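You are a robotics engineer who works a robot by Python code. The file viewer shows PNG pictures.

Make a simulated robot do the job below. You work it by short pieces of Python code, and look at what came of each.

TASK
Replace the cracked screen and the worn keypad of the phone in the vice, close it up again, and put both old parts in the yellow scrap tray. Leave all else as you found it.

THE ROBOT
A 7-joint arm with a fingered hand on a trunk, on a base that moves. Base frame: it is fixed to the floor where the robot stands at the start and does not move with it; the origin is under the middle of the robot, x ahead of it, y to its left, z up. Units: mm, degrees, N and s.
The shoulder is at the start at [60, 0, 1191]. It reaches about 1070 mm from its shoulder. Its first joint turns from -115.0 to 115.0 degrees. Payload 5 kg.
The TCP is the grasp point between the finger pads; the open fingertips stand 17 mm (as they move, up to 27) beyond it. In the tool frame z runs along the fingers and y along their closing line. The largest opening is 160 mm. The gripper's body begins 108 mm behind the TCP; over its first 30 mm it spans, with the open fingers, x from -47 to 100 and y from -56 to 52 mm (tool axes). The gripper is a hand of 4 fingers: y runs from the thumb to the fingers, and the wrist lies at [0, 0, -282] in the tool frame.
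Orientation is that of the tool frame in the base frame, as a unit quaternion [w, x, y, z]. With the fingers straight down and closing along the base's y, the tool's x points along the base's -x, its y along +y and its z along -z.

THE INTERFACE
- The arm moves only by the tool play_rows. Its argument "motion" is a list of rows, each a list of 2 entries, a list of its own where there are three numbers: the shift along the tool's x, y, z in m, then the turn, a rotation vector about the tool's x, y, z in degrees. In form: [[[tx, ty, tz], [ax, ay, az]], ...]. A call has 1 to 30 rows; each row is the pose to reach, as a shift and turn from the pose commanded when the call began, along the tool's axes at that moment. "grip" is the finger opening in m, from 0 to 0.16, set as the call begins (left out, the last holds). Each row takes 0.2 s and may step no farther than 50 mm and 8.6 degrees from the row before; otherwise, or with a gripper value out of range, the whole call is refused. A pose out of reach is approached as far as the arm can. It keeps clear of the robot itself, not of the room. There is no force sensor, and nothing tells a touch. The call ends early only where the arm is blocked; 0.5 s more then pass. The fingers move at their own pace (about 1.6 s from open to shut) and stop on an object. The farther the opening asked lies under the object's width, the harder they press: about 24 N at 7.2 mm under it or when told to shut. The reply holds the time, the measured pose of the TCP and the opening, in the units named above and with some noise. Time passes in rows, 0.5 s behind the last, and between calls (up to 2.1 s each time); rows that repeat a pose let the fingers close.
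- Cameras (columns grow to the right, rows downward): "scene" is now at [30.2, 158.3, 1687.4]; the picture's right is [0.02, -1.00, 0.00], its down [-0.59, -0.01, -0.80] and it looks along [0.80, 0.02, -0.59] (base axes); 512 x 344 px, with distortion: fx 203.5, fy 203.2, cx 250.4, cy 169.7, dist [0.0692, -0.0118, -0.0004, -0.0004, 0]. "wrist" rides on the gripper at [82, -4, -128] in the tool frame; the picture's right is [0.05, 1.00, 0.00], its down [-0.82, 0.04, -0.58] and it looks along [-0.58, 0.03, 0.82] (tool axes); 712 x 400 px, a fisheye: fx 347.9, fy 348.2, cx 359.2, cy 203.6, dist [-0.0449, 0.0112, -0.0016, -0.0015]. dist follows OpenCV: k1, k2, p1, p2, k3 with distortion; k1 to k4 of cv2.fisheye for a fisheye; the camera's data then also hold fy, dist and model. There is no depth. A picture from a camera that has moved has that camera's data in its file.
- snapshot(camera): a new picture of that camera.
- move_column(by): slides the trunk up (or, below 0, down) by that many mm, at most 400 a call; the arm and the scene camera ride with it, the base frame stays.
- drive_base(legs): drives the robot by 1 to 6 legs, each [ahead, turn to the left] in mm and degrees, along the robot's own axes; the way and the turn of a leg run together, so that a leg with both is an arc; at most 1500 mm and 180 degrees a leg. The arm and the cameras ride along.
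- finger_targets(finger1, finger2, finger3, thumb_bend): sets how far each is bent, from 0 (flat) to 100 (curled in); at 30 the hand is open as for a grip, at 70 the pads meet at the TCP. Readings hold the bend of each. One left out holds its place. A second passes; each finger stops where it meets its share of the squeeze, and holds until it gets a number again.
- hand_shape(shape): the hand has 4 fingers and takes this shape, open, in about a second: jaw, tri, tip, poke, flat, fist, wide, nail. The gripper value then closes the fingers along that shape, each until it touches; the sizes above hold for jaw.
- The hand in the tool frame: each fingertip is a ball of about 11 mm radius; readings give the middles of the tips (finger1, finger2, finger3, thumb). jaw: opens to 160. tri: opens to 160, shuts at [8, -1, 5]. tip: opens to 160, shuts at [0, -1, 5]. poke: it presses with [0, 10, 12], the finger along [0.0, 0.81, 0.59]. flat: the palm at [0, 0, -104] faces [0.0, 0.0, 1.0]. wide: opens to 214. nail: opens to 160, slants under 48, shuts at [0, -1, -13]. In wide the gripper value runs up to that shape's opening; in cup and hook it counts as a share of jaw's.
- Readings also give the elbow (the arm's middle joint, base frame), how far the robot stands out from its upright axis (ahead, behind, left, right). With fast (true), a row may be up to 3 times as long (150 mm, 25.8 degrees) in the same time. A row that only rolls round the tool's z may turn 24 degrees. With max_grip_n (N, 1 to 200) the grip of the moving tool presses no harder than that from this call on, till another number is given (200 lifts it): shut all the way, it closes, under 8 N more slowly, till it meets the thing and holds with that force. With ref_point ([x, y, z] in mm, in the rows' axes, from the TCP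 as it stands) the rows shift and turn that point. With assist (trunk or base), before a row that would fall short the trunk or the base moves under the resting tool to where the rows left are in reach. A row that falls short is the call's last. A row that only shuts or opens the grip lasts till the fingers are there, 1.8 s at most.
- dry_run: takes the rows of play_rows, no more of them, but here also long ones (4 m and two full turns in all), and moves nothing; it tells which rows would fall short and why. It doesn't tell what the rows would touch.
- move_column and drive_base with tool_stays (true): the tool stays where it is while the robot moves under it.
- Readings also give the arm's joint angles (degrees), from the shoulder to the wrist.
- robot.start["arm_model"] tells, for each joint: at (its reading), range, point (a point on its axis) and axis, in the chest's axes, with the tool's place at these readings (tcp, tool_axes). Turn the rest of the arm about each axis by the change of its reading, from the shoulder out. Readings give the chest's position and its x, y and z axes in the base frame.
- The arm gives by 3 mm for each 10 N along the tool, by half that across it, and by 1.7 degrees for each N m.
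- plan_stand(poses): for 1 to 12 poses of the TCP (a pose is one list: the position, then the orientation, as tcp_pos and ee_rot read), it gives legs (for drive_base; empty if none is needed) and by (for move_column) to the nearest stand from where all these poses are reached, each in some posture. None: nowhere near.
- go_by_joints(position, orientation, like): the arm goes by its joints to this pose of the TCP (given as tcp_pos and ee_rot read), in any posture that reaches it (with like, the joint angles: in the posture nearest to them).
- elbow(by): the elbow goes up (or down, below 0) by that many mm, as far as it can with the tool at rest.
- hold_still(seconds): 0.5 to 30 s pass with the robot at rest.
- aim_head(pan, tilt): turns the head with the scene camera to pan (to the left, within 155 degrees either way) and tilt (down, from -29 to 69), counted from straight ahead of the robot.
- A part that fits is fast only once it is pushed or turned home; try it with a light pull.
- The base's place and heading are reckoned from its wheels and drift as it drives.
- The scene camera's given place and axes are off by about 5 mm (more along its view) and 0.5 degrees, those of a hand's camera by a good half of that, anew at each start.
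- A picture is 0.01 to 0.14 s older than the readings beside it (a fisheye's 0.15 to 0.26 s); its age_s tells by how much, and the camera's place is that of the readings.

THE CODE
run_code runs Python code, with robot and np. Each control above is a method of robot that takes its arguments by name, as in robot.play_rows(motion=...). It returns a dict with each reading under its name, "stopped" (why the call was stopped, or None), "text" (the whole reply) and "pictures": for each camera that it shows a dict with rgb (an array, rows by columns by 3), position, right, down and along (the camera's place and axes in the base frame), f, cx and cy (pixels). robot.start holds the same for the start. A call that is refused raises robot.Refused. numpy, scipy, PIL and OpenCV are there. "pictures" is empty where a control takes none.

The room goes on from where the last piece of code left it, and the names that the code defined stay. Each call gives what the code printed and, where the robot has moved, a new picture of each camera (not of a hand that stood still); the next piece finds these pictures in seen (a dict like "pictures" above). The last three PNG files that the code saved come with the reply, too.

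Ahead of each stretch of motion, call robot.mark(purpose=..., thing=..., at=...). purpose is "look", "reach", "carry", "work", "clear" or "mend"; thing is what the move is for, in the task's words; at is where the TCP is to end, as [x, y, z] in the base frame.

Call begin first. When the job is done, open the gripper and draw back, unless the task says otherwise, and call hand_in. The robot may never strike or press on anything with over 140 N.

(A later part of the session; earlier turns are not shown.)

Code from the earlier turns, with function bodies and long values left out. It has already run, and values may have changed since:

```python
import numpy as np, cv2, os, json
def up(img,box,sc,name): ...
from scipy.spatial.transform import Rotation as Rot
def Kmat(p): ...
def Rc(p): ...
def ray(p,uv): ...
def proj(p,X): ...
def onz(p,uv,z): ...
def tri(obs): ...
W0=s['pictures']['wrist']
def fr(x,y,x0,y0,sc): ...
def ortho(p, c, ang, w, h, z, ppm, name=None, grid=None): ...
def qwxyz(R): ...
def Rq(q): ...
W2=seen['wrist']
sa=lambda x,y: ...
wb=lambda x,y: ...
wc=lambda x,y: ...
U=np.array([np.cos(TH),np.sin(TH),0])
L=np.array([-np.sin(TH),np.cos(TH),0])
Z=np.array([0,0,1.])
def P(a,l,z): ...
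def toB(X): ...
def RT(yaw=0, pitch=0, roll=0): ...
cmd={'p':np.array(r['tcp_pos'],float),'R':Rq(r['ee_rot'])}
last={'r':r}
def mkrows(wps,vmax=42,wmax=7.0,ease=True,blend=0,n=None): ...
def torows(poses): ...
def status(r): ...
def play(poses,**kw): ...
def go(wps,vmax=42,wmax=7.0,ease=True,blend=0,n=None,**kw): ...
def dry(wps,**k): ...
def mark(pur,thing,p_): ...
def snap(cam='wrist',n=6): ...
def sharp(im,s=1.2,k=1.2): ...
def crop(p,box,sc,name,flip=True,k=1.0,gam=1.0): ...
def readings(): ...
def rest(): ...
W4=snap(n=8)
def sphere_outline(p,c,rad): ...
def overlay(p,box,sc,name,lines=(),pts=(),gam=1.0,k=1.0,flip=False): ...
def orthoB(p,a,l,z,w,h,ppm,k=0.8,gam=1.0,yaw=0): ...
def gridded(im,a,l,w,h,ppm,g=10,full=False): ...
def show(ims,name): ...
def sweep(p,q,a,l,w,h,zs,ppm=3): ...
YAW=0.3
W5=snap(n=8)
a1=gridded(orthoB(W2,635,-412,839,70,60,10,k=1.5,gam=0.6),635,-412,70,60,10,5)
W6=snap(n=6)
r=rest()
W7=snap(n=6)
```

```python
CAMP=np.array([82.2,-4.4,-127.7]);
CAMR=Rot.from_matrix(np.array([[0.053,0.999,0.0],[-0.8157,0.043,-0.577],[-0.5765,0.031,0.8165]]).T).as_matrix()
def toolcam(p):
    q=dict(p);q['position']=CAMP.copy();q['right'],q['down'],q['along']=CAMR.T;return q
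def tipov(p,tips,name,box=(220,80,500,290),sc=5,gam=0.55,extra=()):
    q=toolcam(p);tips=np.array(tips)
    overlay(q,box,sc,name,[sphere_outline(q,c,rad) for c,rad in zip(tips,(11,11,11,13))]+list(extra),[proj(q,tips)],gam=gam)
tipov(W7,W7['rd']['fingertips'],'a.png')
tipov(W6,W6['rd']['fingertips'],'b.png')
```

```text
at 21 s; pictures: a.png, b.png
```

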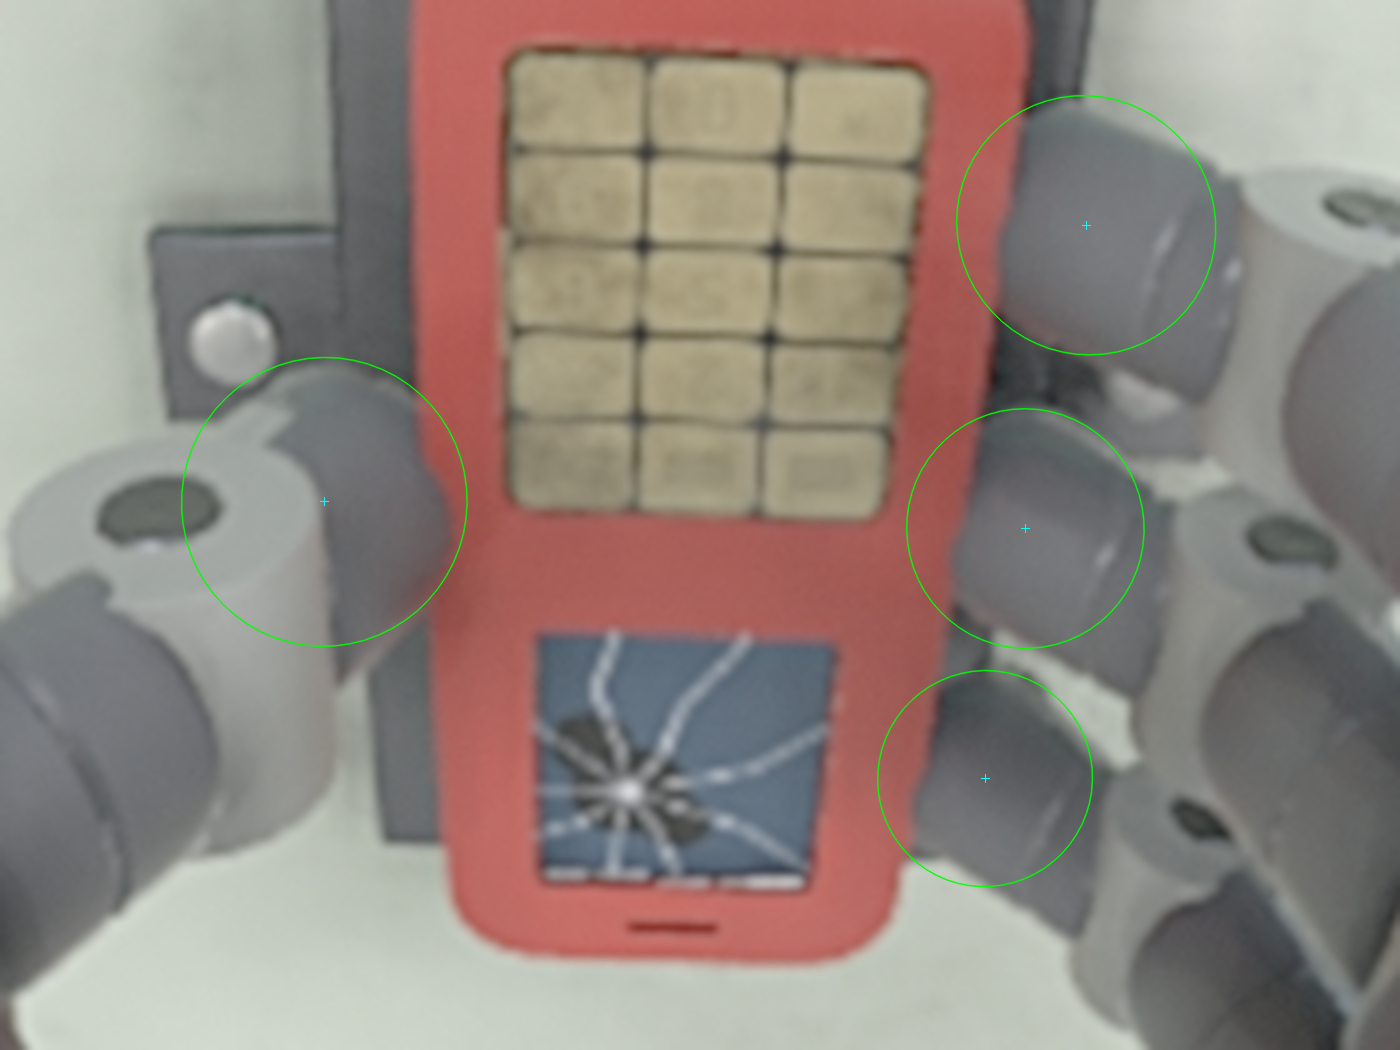

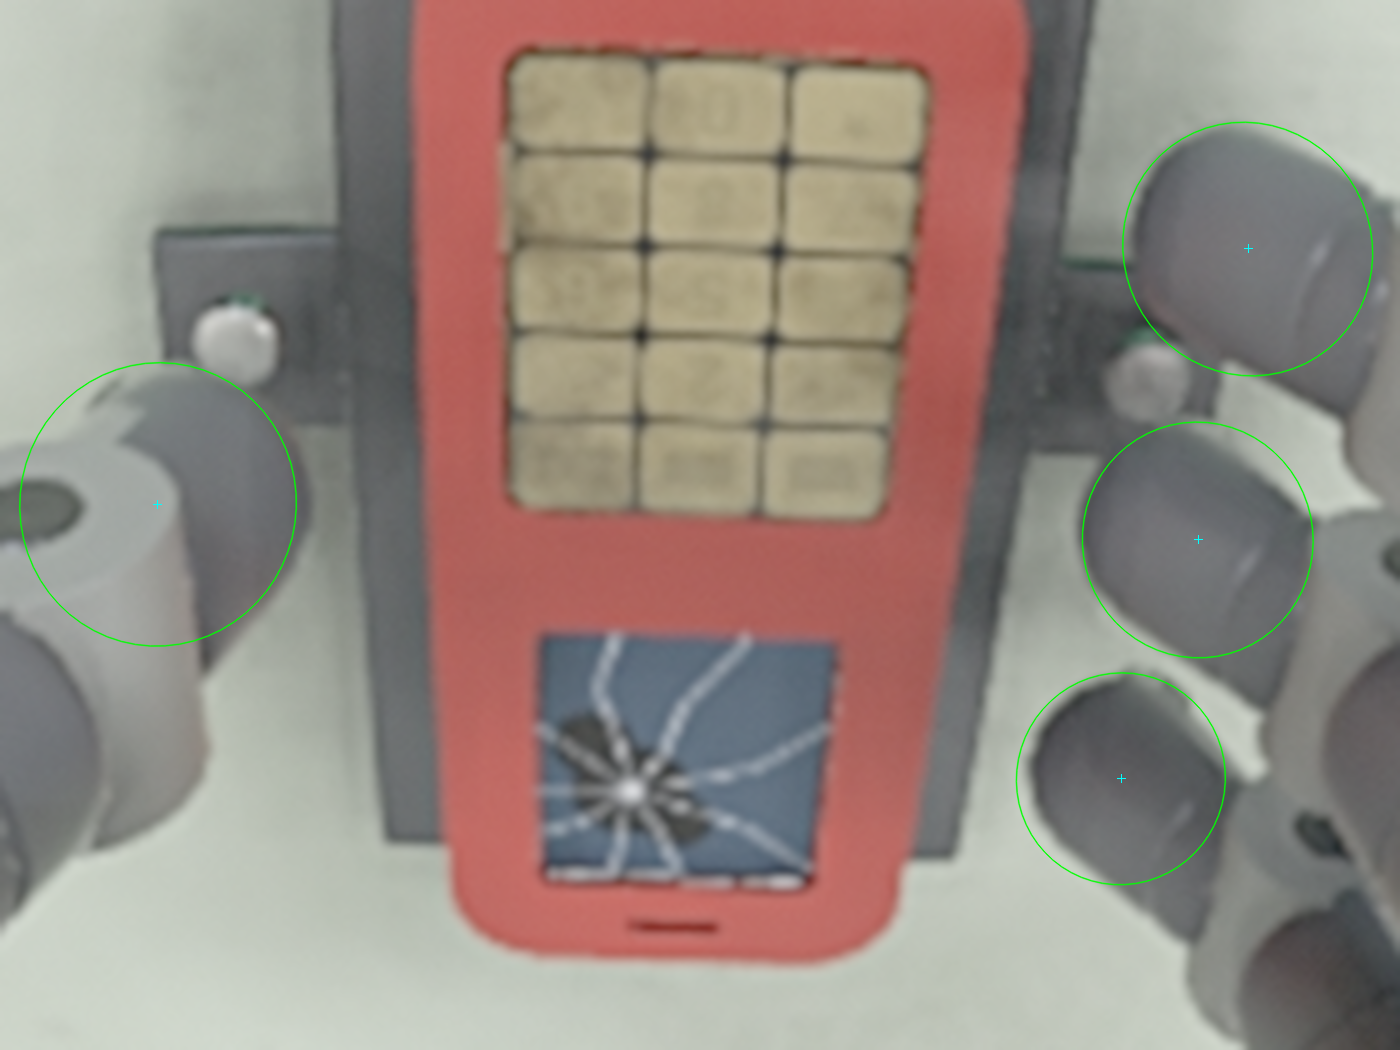

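```python
mark('work','front cover of the phone',cmd['p']+[0,0,30])
p0=cmd['p'].copy();G_cover=(p0.copy(),cmd['R'].copy())
r=play([(p0+Z*d,cmd['R']) for d in (1.5,3,5,7,9,12,16,21,27,30)])
W8=snap(n=6);W8['rd']=r
```

```text
t 23.7 stopped None tcp(bench) [ 681.2 -399.6  872.5] err [ 0.9 -0.4  0.2] rot err [ 0.1 -0.  -0.3] gap 42.6 jaw bend [60.0, 60.0, 60.0, 59.0]
   tips [[30.1, 31.0, 6.0], [-0.1, 30.1, 5.8], [-30.0, 30.8, 5.6], [0.6, -33.8, 3.9]] joints [1.9, 34.6, 0.6, 118.6, -8.4, 30.9, -97.9] chest [284.3, -319.1, 1191.5]
at 24 s; pictures: scene, wrist
```

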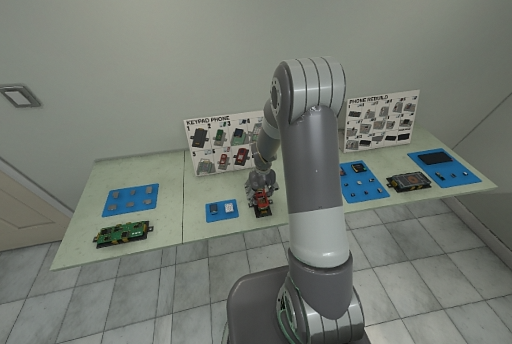

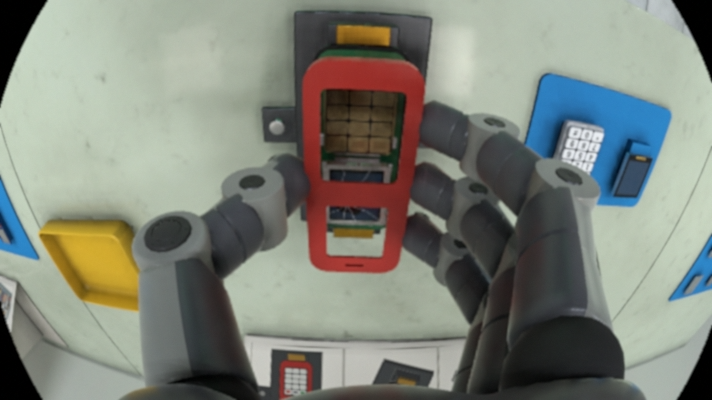

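```python
from scipy.optimize import least_squares
def patch(p,X,hs,ppm,e1=None,e2=None):
    e1=-L if e1 is None else e1; e2=-U if e2 is None else e2
    n=int(round(hs*ppm));g=np.arange(-n,n+1)/ppm
    Pw=X+g[None,:,None]*e1+g[:,None,None]*e2
    uv=proj(p,Pw.reshape(-1,3)).reshape(2*n+1,2*n+1,2).astype(np.float32)
    return cv2.remap(p.get('f32',p['rgb']).astype(np.float32),uv[...,0],uv[...,1],cv2.INTER_CUBIC,borderMode=cv2.BORDER_CONSTANT)
def match(p,q,X,hs=6,sr=4,ppm=4,e1=None,e2=None):
    e1=-L if e1 is None else e1; e2=-U if e2 is None else e2
    A=patch(p,X,hs,ppm,e1,e2);Bq=patch(q,X,hs+sr,ppm,e1,e2)
    m=cv2.matchTemplate(Bq,A,cv2.TM_CCOEFF_NORMED);_,mx,_,(x,y)=cv2.minMaxLoc(m)
    if not(0<x<m.shape[1]-1 and 0<y<m.shape[0]-1): return 0,None,None
    w=m[y-1:y+2,x-1:x+2].astype(float)
    gx=(w[1,2]-w[1,0])/2;gy=(w[2,1]-w[0,1])/2;H=np.array([[w[1,2]-2*w[1,1]+w[1,0],(w[2,2]-w[2,0]-w[0,2]+w[0,0])/4],[0,w[2,1]-2*w[1,1]+w[0,1]]]);H[1,0]=H[0,1]
    d=np.clip(-np.linalg.solve(H-1e-6*np.eye(2),[gx,gy]),-1,1)
    c=(m.shape[1]-1)/2;off=(np.array([x,y])+d-c)/ppm
    return mx,proj(q,X+off[0]*e1+off[1]*e2),off
show([gridded(orthoB(W4,740,-410,799,640,380,2),740,-410,640,380,2,20)],'a.png')
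show([gridded(orthoB(W2,740,-410,799,640,380,2),740,-410,640,380,2,20)],'b.png')
show([gridded(orthoB(W8,740,-410,799,640,380,2),740,-410,640,380,2,20)],'c.png')
```

```text
at 24 s; pictures: a.png, b.png, c.png
```

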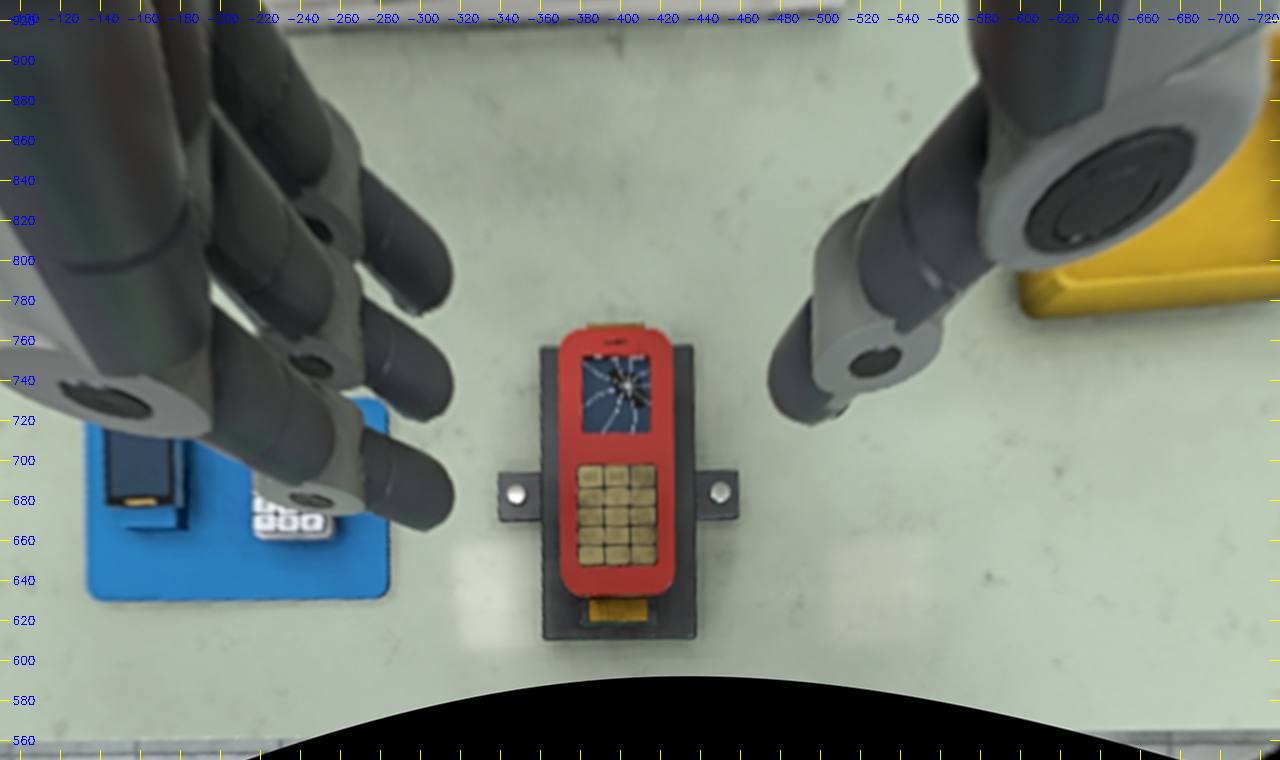

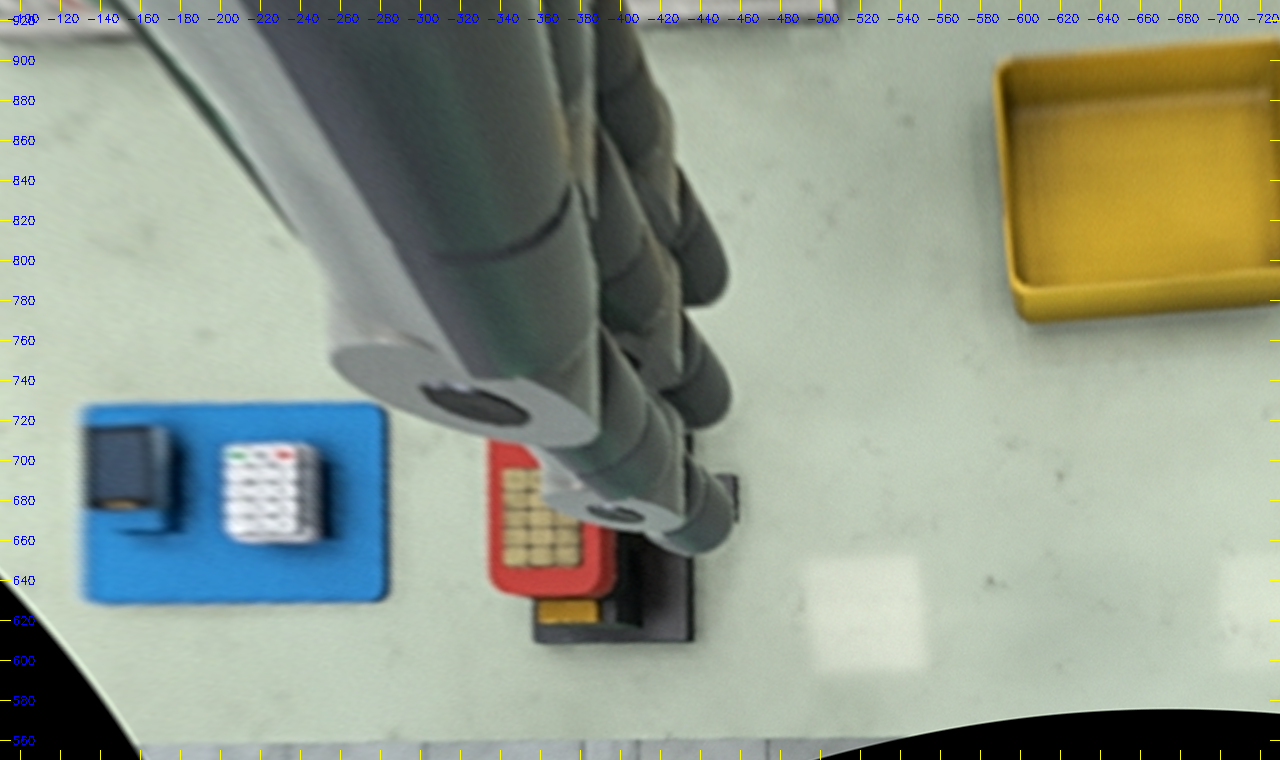

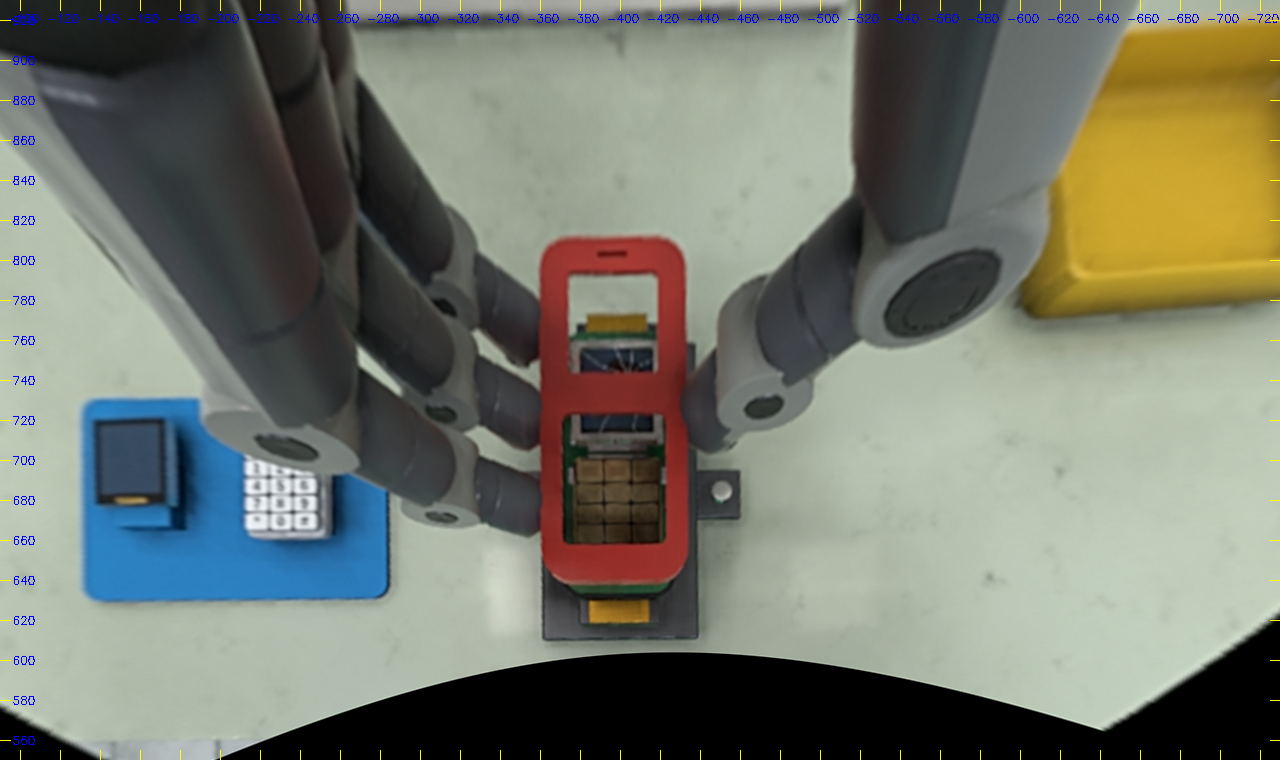

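```python
Rc0=cmd['R'].copy()
mark('carry','front cover of the phone',P(680,-530,815))
rows=mkrows([(P(680,-470,872),Rc0),(P(680,-530,850),Rc0),(P(680,-530,824),Rc0)],vmax=30,blend=0.6)
rows+=[(P(680,-530,z),Rc0) for z in (820,817,815,814.5)]
r=play(rows)
W9=snap(n=6);W9['rd']=r
print(toB(W9['position']))
crop(W9,(480,40,712,280),5,'a.png',gam=0.7)
```

```text
t 26.0 stopped None tcp(bench) [ 681.1 -529.1  819.1] err [1.1 0.9 4.6] rot err [ 0.2 -0.1 -0.3] gap 42.5 jaw bend [60.0, 60.0, 60.0, 59.0]
   tips [[30.1, 31.0, 6.0], [-0.1, 30.1, 5.8], [-30.0, 30.8, 5.6], [0.6, -33.8, 3.9]] joints [17.9, 43.4, 1.0, 113.6, -7.9, 26.6, -112.0] chest [285.1, -319.8, 1191.8]
[ 599.2 -535.3  946.2]
at 26 s; pictures: scene, wrist, a.png
```

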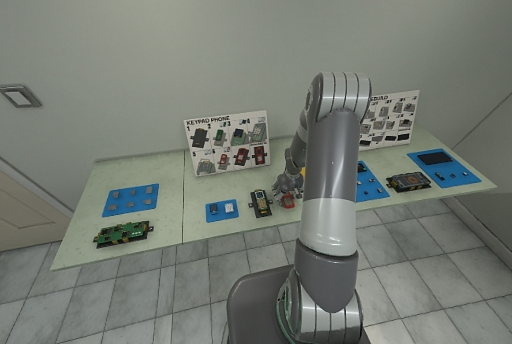

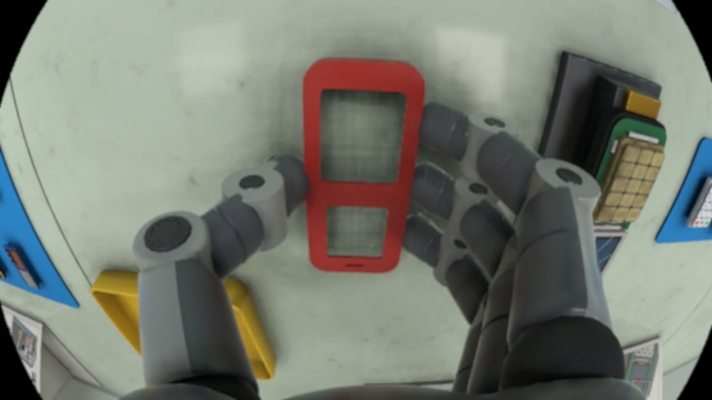

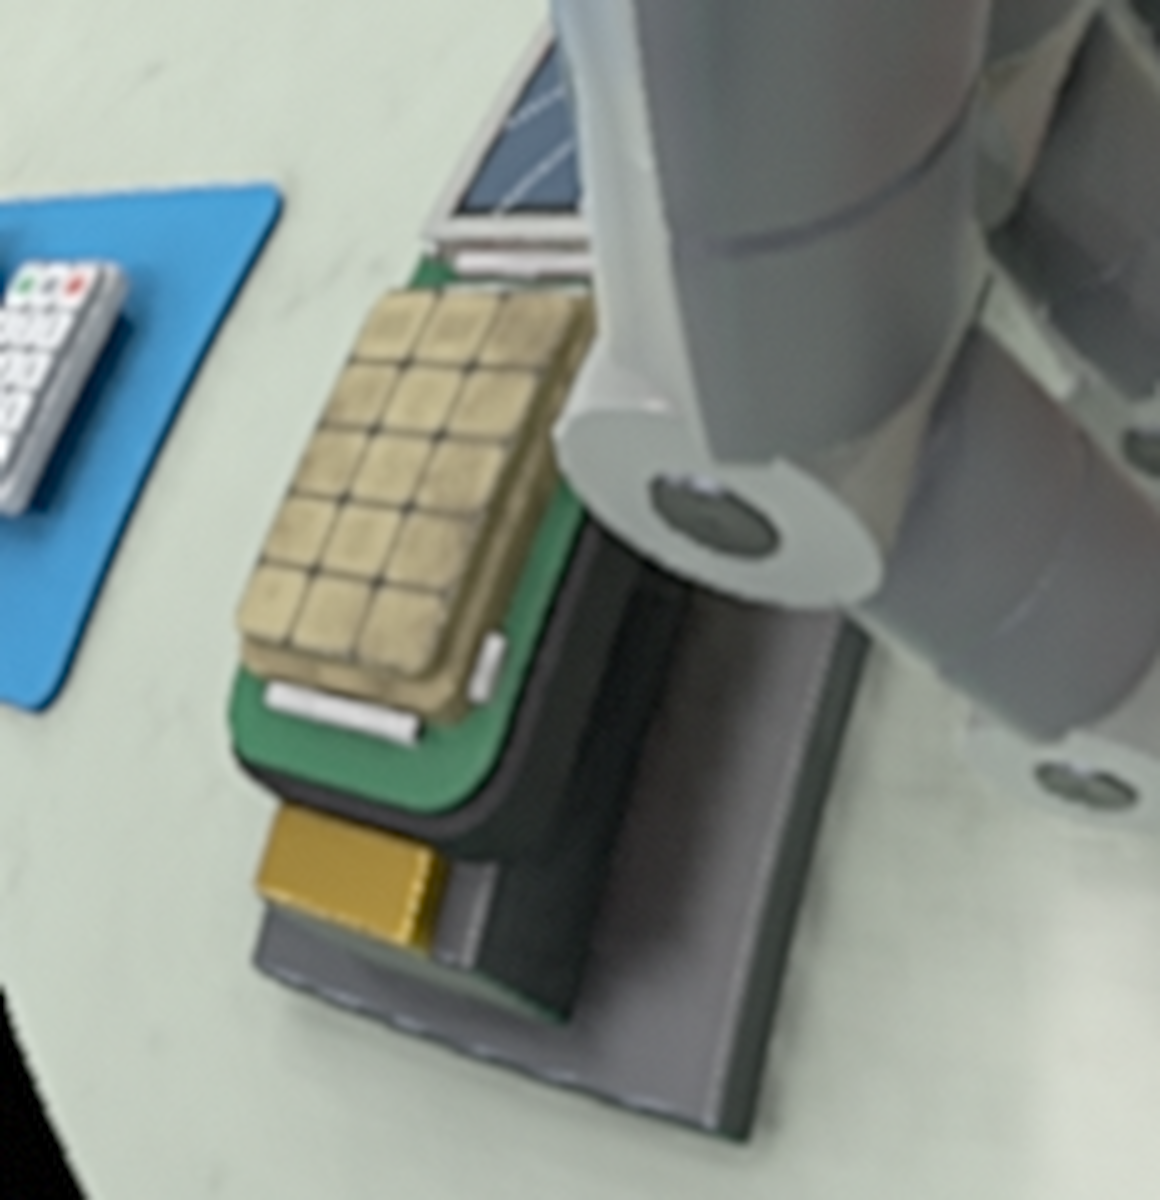

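```python
mark('clear','front cover of the phone',P(680,-530,850))
r=play([(P(680,-530,818.5),Rc0)]+[(P(680,-530,819.5),Rc0)]*2,grip=0.064)
W10=snap(n=6);W10['rd']=r
print(toB(W10['position']))
show([gridded(orthoB(p,680,-530,807,100,150,6),680,-530,100,150,6) for p in (W9,W10)],'a.png')
```

```text
t 27.1 stopped None tcp(bench) [ 680.6 -529.3  819.3] err [ 0.6  0.7 -0.2] rot err [ 0.2 -0.  -0.3] gap 63.4 jaw bend [54.0, 54.0, 54.0, 55.0]
   tips [[30.0, 42.0, 6.5], [0.2, 42.5, 6.2], [-30.0, 42.9, 5.9], [0.1, -44.0, 3.3]] joints [17.9, 43.2, 1.0, 113.8, -8.0, 26.6, -111.9] chest [284.1, -320.2, 1191.4]
[ 598.8 -535.3  946.6]
at 27 s; pictures: scene, wrist, a.png
```

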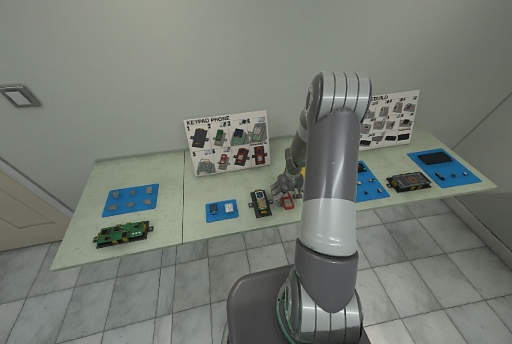

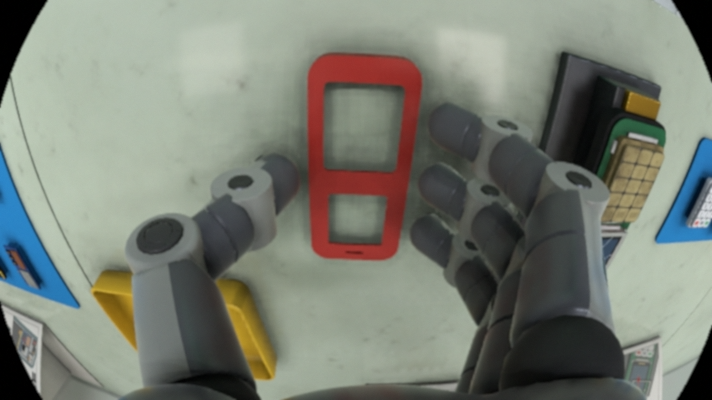

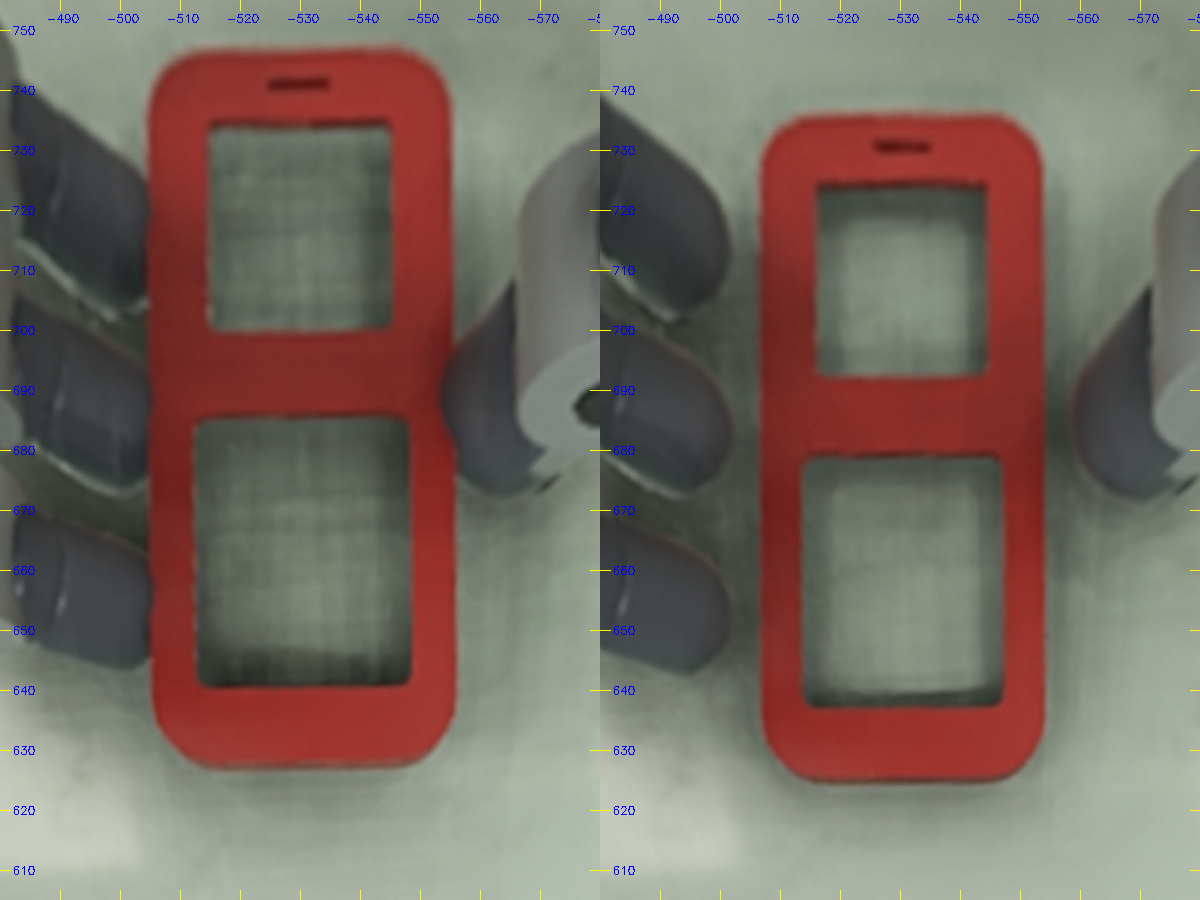

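```python
mark('reach','frame over the cracked screen',P(705,-400,840))
r=go([(P(682,-528,862),Rc0),(P(695,-470,880),Rc0),(P(703,-400,880),Rc0)],vmax=36,blend=0.6)
W11=snap(n=6);W11['rd']=r
r=robot.hand_shape(shape='nail');last['r']=r;status(r)
W12=snap(n=6);W12['rd']=r
print(toB(W11['position']),toB(W12['position']))
show([gridded(orthoB(W11,680,-400,836,70,130,9,k=1.2,gam=0.8),680,-400,70,130,9,5),gridded(orthoB(W12,680,-400,836,70,130,9,k=1.2,gam=0.8),680,-400,70,130,9,5)],'a.png')
```

```text
t 29.0 stopped None tcp(bench) [ 703.2 -400.7  879.7] err [ 0.2 -0.7 -0.3] rot err [ 0.1 -0.  -0.3] gap 63.9 jaw bend [54.0, 54.0, 54.0, 54.0]
   tips [[30.0, 42.0, 6.5], [0.2, 42.5, 6.2], [-30.0, 42.9, 5.9], [0.1, -44.0, 3.3]] joints [2.5, 35.7, 1.3, 114.5, -10.2, 34.4, -98.1] chest [284.1, -320.2, 1191.4]
t 29.9 stopped None tcp(bench) [ 703.3 -400.8  879.8] err [ 0.3 -0.8 -0.2] rot err [ 0.2 -0.  -0.3] gap 159.4 nail bend [5.0, 30.0, 5.0, 31.0]
   tips [[29.4, 118.4, -10.6], [0.0, 90.0, 6.0], [-30.4, 121.2, -11.5], [0.5, -89.1, 5.6]] joints [2.7, 35.7, 1.4, 114.5, -10.1, 34.4, -98.3] chest [284.0, -320.2, 1191.4]
[ 620.3 -405.7 1006. ] [ 619.9 -405.7 1006.5]
at 30 s; pictures: scene, wrist, a.png
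```

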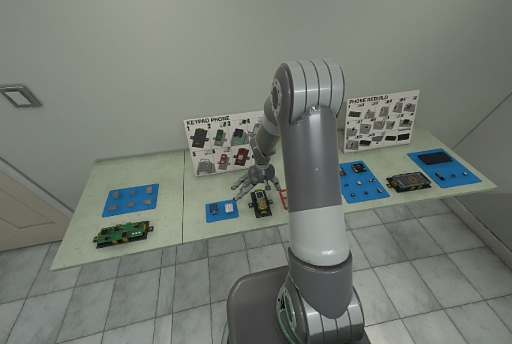

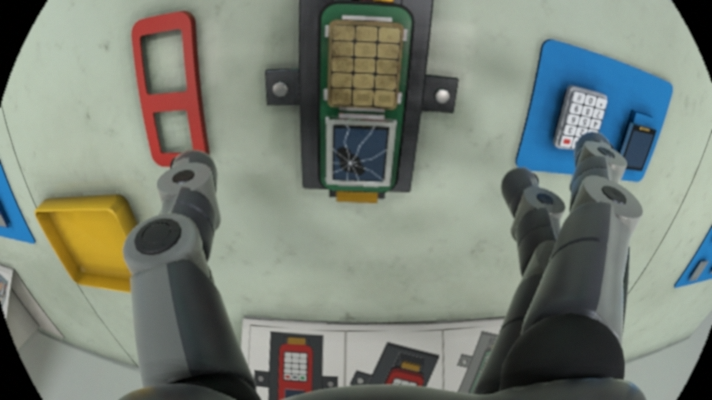

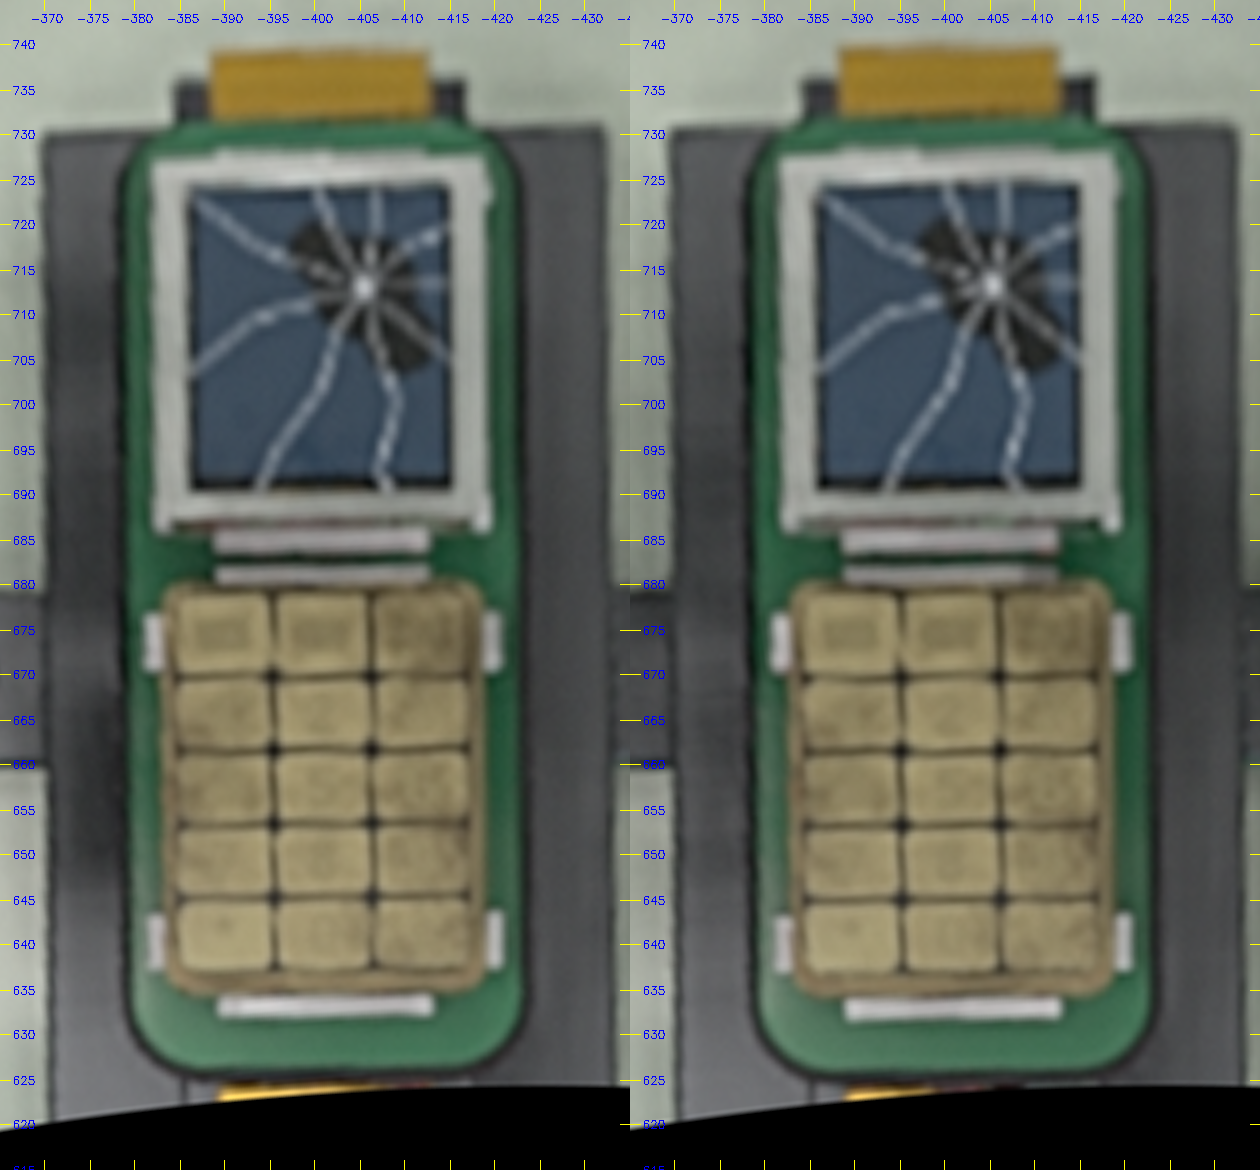

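```python
views={'2':W2,'4':W4,'5':W5,'6':W6,'8':W8,'9':W9,'10':W10,'11':W11,'12':W12}
# name:(a,l,z,halfsize,ref view,other views)
F={}
for i,a in enumerate((644.8,652.8,661,669)):
    for j,l in enumerate((-395,-406)):
        F['key%d%d'%(i,j)]=(a-1.5,l,839,4,'12',['4','5','6','9','10','11']+(['2'] if i<2 else []))
F['star']=(713,-405,836,6,'12',['4','5','6','11'])
F['orgL']=(618,-389,830,3,'5',['2','4','6','8','9','10'])
F['orgR']=(618,-412,830,3,'5',['2','4','6','8','9','10'])
F['vnl']=(610,-362,805,4,'5',['2','4','6','8','9','10'])
F['vfl']=(755,-361,805,4,'12',['4','5','11'])
F['vfr']=(755,-436,805,4,'12',['4','5','11'])
F['tabR']=(670,-458,805,4,'12',['4','5','6','8','11'])
F['tabL']=(669,-341,805,4,'12',['4','11'])
F['mnl']=(632,-135,800,6,'12',['2','4','5','6','8','11'])
F['mnr']=(632,-281,800,6,'12',['2','4','5','6','8','9','10','11'])
F['mfr']=(728,-281,800,6,'12',['2','9','10'])
F['mfl']=(728,-135,800,6,'12',['2','5','6','8','11'])
F['spot1']=(641,-584,799,6,'4',['2','5','6','8','9','10'])
F['spot2']=(693,-620,799,6,'4',['2','5','6','8','9','10'])
F['spot3']=(908,-400,799,9,'4',['5','6','8','11','12'])
F['ntab']=(674,-169,812,6,'12',['2','4','5','6','8','11'])
F['nk0']=(668,-240,815,5,'12',['2','4','5','6','8','11'])
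F['ribn']=(633,-412,835,3,'12',['9','10','11'])
F['ribn2']=(633,-390,835,3,'12',['9','10','11'])
F['ribs']=(640,-420,835,3,'12',['9','10','11'])
F['frameNL']=(690,-386,837,2.5,'12',['9','10','11'])
def collect(F,views,minc=0.85):
    obs=[];X0={}
    for n,(a,l,z,hs,ref,oth) in F.items():
        X=P(a,l,z);X0[n]=X;o=[(n,ref,proj(views[ref],X))]
        for v in oth:
            c,uv,off=match(views[ref],views[v],X,hs,4)
            if c>minc: o.append((n,v,uv))
        if len(o)>1: obs+=o
        else: del X0[n]
    return obs,X0
def adj(p,dR,dt,vr=np.zeros(3),vt=np.zeros(3)):
    q=dict(p);R_=Rc(p);Rt=R_@CAMR.T
    q['position']=p['position']+Rt@dt+vt
    q['right'],q['down'],q['along']=(Rot.from_rotvec(np.radians(vr)).as_matrix()@R_@Rot.from_rotvec(np.radians(dR)).as_matrix()).T
    return q
def BA(obs,X0,views,dt=np.zeros(3),sv=0.6,sr=0.08,spx=0.35):
    pn=list(X0);vn=list(views)
    def unpack(x):
        dR=x[:3];V=x[3:3+6*len(vn)].reshape(-1,6);X=x[3+6*len(vn):].reshape(-1,3);return dR,V,X
    byv={v:([pn.index(n) for n,w,uv in obs if w==v],np.array([uv for n,w,uv in obs if w==v])) for v in vn}
    def res(x):
        dR,V,X=unpack(x);out=[dR/0.4,(V[:,:3]/sr).ravel(),(V[:,3:]/sv).ravel()]
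        for i,v in enumerate(vn):
            idx,uv=byv[v]
            if len(idx): out.append(((np.atleast_2d(proj(adj(views[v],dR,dt,V[i,:3],V[i,3:]),X[idx]))-uv)/spx).ravel())
        out.append(((X-np.array([X0[n] for n in pn]))/30).ravel())
        return np.concatenate(out)
    x0=np.r_[np.zeros(3+6*len(vn)),np.array([X0[n] for n in pn]).ravel()]
    sol=least_squares(res,x0,loss='soft_l1',f_scale=2)
    dR,V,X=unpack(sol.x)
    av={v:adj(views[v],dR,dt,V[i,:3],V[i,3:]) for i,v in enumerate(vn)}
    return dR,dict(zip(vn,V)),dict(zip(pn,X)),av
obs,X0=collect(F,views)
dR,V,X,av=BA(obs,X0,views)
np.set_printoptions(precision=2)
print('dR',dR)
for v in V: print(v,V[v][:3],toB(V[v][3:]))
for n in X:
    e=[(w,np.round(np.linalg.norm(proj(av[w],X[n])-uv),1)) for m,w,uv in obs if m==n]
    print(n,toB(X[n]),' '.join('%s:%.1f'%t for t in e))
```

```text
dR [-0.08 -0.23  0.12]
2 [ 0.01 -0.03  0.05] [ 0.4  -0.12 -0.12]
4 [ 0.02  0.05 -0.01] [-0.37 -0.63 -0.43]
5 [-0.05  0.01  0.01] [-0.11  0.19 -1.16]
6 [ 0.02 -0.04  0.02] [ 0.29 -0.22  0.82]
8 [-0.03  0.01 -0.  ] [-0.28 -0.21 -0.97]
9 [ 0.01  0.03 -0.09] [-0.35 -0.01  0.11]
10 [ 0.01  0.02 -0.08] [-0.36 -0.11  0.13]
11 [ 0.   -0.07  0.01] [0.15 0.79 1.15]
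12 [0.02 0.02 0.08] [0.7  0.39 0.39]
key00 [ 644.19 -394.95  839.64] 12:0.0 4:0.0 5:0.1 6:0.0 9:0.0 10:0.0 11:0.0 2:0.2
key01 [ 644.22 -405.94  839.58] 12:0.1 4:0.2 5:0.1 6:0.1 9:0.1 10:0.0 11:0.0
key10 [ 652.19 -394.96  839.61] 12:0.0 4:0.1 5:0.1 6:0.1 9:0.1 10:0.1 11:0.0
key11 [ 652.14 -405.93  839.61] 12:0.0 4:0.1 5:0.1 6:0.0 9:0.1 10:0.1 11:0.0
key20 [ 660.4  -394.94  839.6 ] 12:0.1 4:0.1 5:0.1 6:0.1 9:0.1 10:0.0 11:0.1
key21 [ 660.39 -405.96  839.57] 12:0.1 4:0.1 5:0.0 6:0.1 9:0.0 10:0.0 11:0.1
key30 [ 668.45 -394.95  839.63] 12:0.2 4:0.2 5:0.3 6:0.1 9:0.1 10:0.0 11:0.2
key31 [ 668.33 -405.98  839.66] 12:0.0 4:0.1 5:0.0 6:0.1 9:0.0 10:0.0 11:0.0
star [ 713.64 -405.18  836.95] 12:0.1 4:0.0 5:0.2 6:0.1 11:0.1
orgL [ 618.33 -389.22  827.22] 5:0.0 2:0.5 4:0.3 6:0.1 8:0.3
orgR [ 618.31 -412.45  826.57] 5:0.1 4:0.3 6:0.1 8:0.1
vnl [ 610.32 -362.59  804.57] 5:0.2 2:0.4 4:0.3 6:0.5 8:0.3 9:0.5 10:0.6
vfl [ 756.91 -360.88  804.17] 12:0.2 4:0.1 5:0.4 11:0.3
vfr [ 755.71 -436.37  805.75] 12:0.2 4:0.5 5:0.6 11:0.2
tabR [ 672.2  -459.49  799.82] 12:0.1 4:0.1 5:0.1 6:0.1 8:0.1 11:0.1
tabL [ 672.2  -338.26  796.55] 12:0.1 4:0.2 11:0.1
mnl [ 633.64 -136.03  800.63] 12:0.1 4:0.1 5:0.1 6:0.2 8:0.1 11:0.1
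mnr [ 633.05 -280.36  799.31] 12:0.4 2:0.3 4:0.2 5:0.2 6:0.1 8:0.1 9:0.7 10:0.8 11:0.4
mfl [ 729.43 -135.6   800.36] 12:0.1 5:0.1 6:0.2 8:0.1 11:0.2
spot1 [ 640.27 -585.87  797.88] 4:0.1 2:0.1 5:0.1 6:0.1 8:0.1
spot2 [ 692.25 -621.86  798.35] 4:0.1 2:0.1 5:0.0 6:0.2 8:0.0 9:0.2 10:0.1
spot3 [ 906.42 -402.36  799.98] 4:0.0 5:0.1 8:0.1 11:0.1 12:0.2
ntab [ 675.51 -168.85  812.11] 12:0.2 2:0.6 4:0.2 5:0.3 6:0.2 8:0.1 11:0.1
nk0 [ 669.37 -240.07  815.21] 12:0.0 5:0.0 6:0.1 8:0.1 11:0.0
ribn [ 633.95 -411.99  834.26] 12:0.1 9:0.1 10:0.1 11:0.1
ribn2 [ 633.98 -389.87  834.51] 12:0.1 9:0.1 10:0.1 11:0.2
ribs [ 640.71 -419.82  836.95] 12:0.1 11:0.1
frameNL [ 691.28 -386.03  836.8 ] 12:0.2 9:0.2 10:0.1 11:0.1
at 30 s; pictures: none, as the robot has not moved
```

```python
r=go([(P(706.5,-400.0,864),RT(0.3,0))],n=7,ease=False,grip=0.047)
r=rest()
W13=snap(n=8);W13['rd']=r
tipov(W13,r['fingertips'],'a.png',box=(220,100,500,310),gam=0.6)
```

```text
t 31.8 stopped None tcp(bench) [ 706.68 -400.55  863.4 ] err [ 0.18 -0.55 -0.6 ] rot err [ 0.11 -0.02 -0.18] gap 59.5 nail bend [2.0, 62.0, 1.0, 50.0]
   tips [[30.2, 124.1, -15.0], [0.2, 33.8, -11.6], [-30.3, 124.0, -14.3], [-0.5, -46.9, 1.5]] joints [2.6, 38.0, 1.4, 113.5, -9.9, 32.8, -97.6] chest [283.9, -320.2, 1191.4]
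t 32.4 stopped None tcp(bench) [ 706.77 -400.58  863.4 ] err [ 0.27 -0.58 -0.6 ] rot err [ 0.11 -0.02 -0.18] gap 49.1 nail bend [1.0, 63.0, 2.0, 47.0]
   tips [[29.9, 124.6, -15.1], [-0.4, 33.0, -12.6], [-29.5, 123.3, -14.3], [0.7, -37.7, -9.4]] joints [2.6, 38.0, 1.4, 113.6, -9.9, 32.8, -97.6] chest [284.1, -320.2, 1191.4]
at 32 s; pictures: scene, wrist, a.png
```

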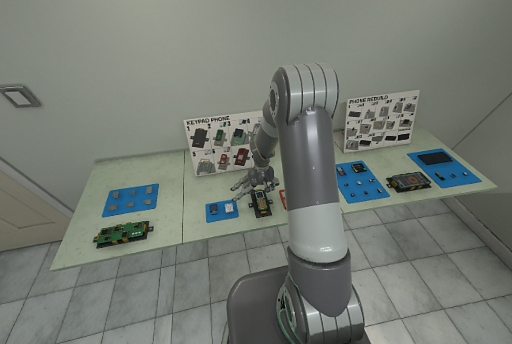

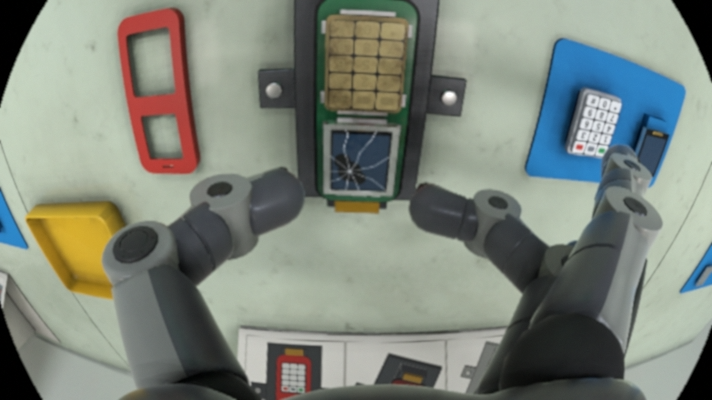

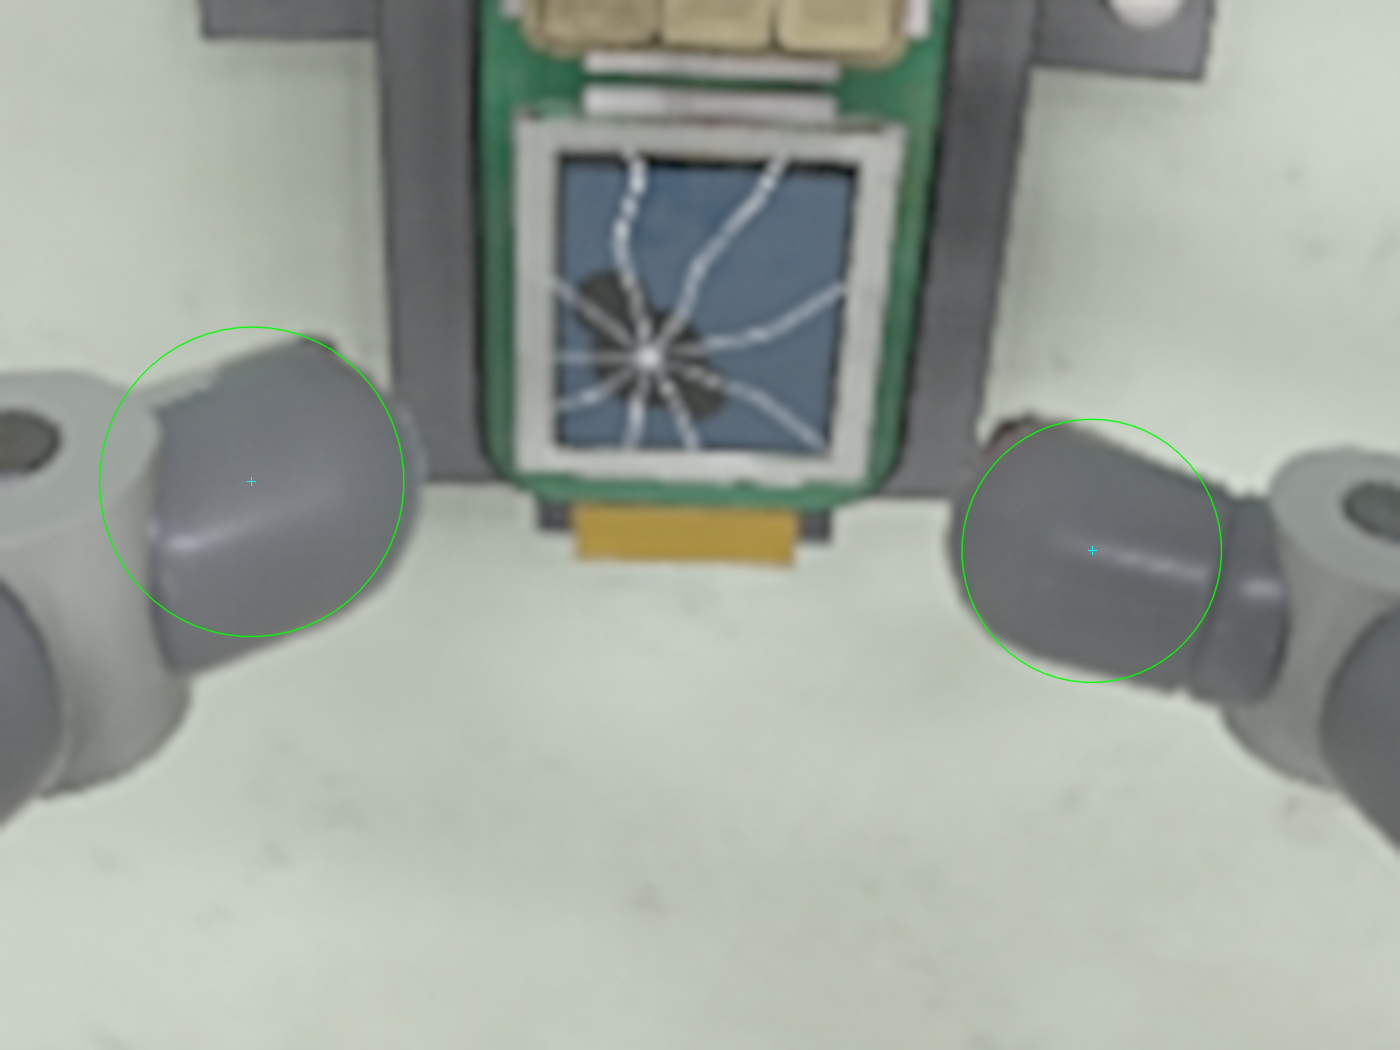

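```python
r=rest()
W13=snap(n=10);W13['rd']=r
tipov(W13,r['fingertips'],'a.png',box=(240,150,480,260),sc=6,gam=0.5)
crop(W13,(260,155,330,225),14,'b.png',flip=False,gam=0.5,k=1.5)
crop(W13,(395,165,465,235),14,'c.png',flip=False,gam=0.5,k=1.5)
```

```text
t 32.9 stopped None tcp(bench) [ 706.64 -400.64  863.4 ] err [ 0.14 -0.64 -0.6 ] rot err [ 0.11 -0.02 -0.18] gap 48.0 nail bend [3.0, 63.0, 3.0, 46.0]
   tips [[29.4, 122.2, -13.0], [-0.4, 33.0, -12.6], [-30.1, 122.2, -12.1], [0.1, -36.2, -13.8]] joints [2.6, 38.0, 1.4, 113.6, -9.9, 32.8, -97.6] chest [284.0, -320.2, 1191.4]
at 33 s; pictures: scene, wrist, a.png, b.png, c.png
```

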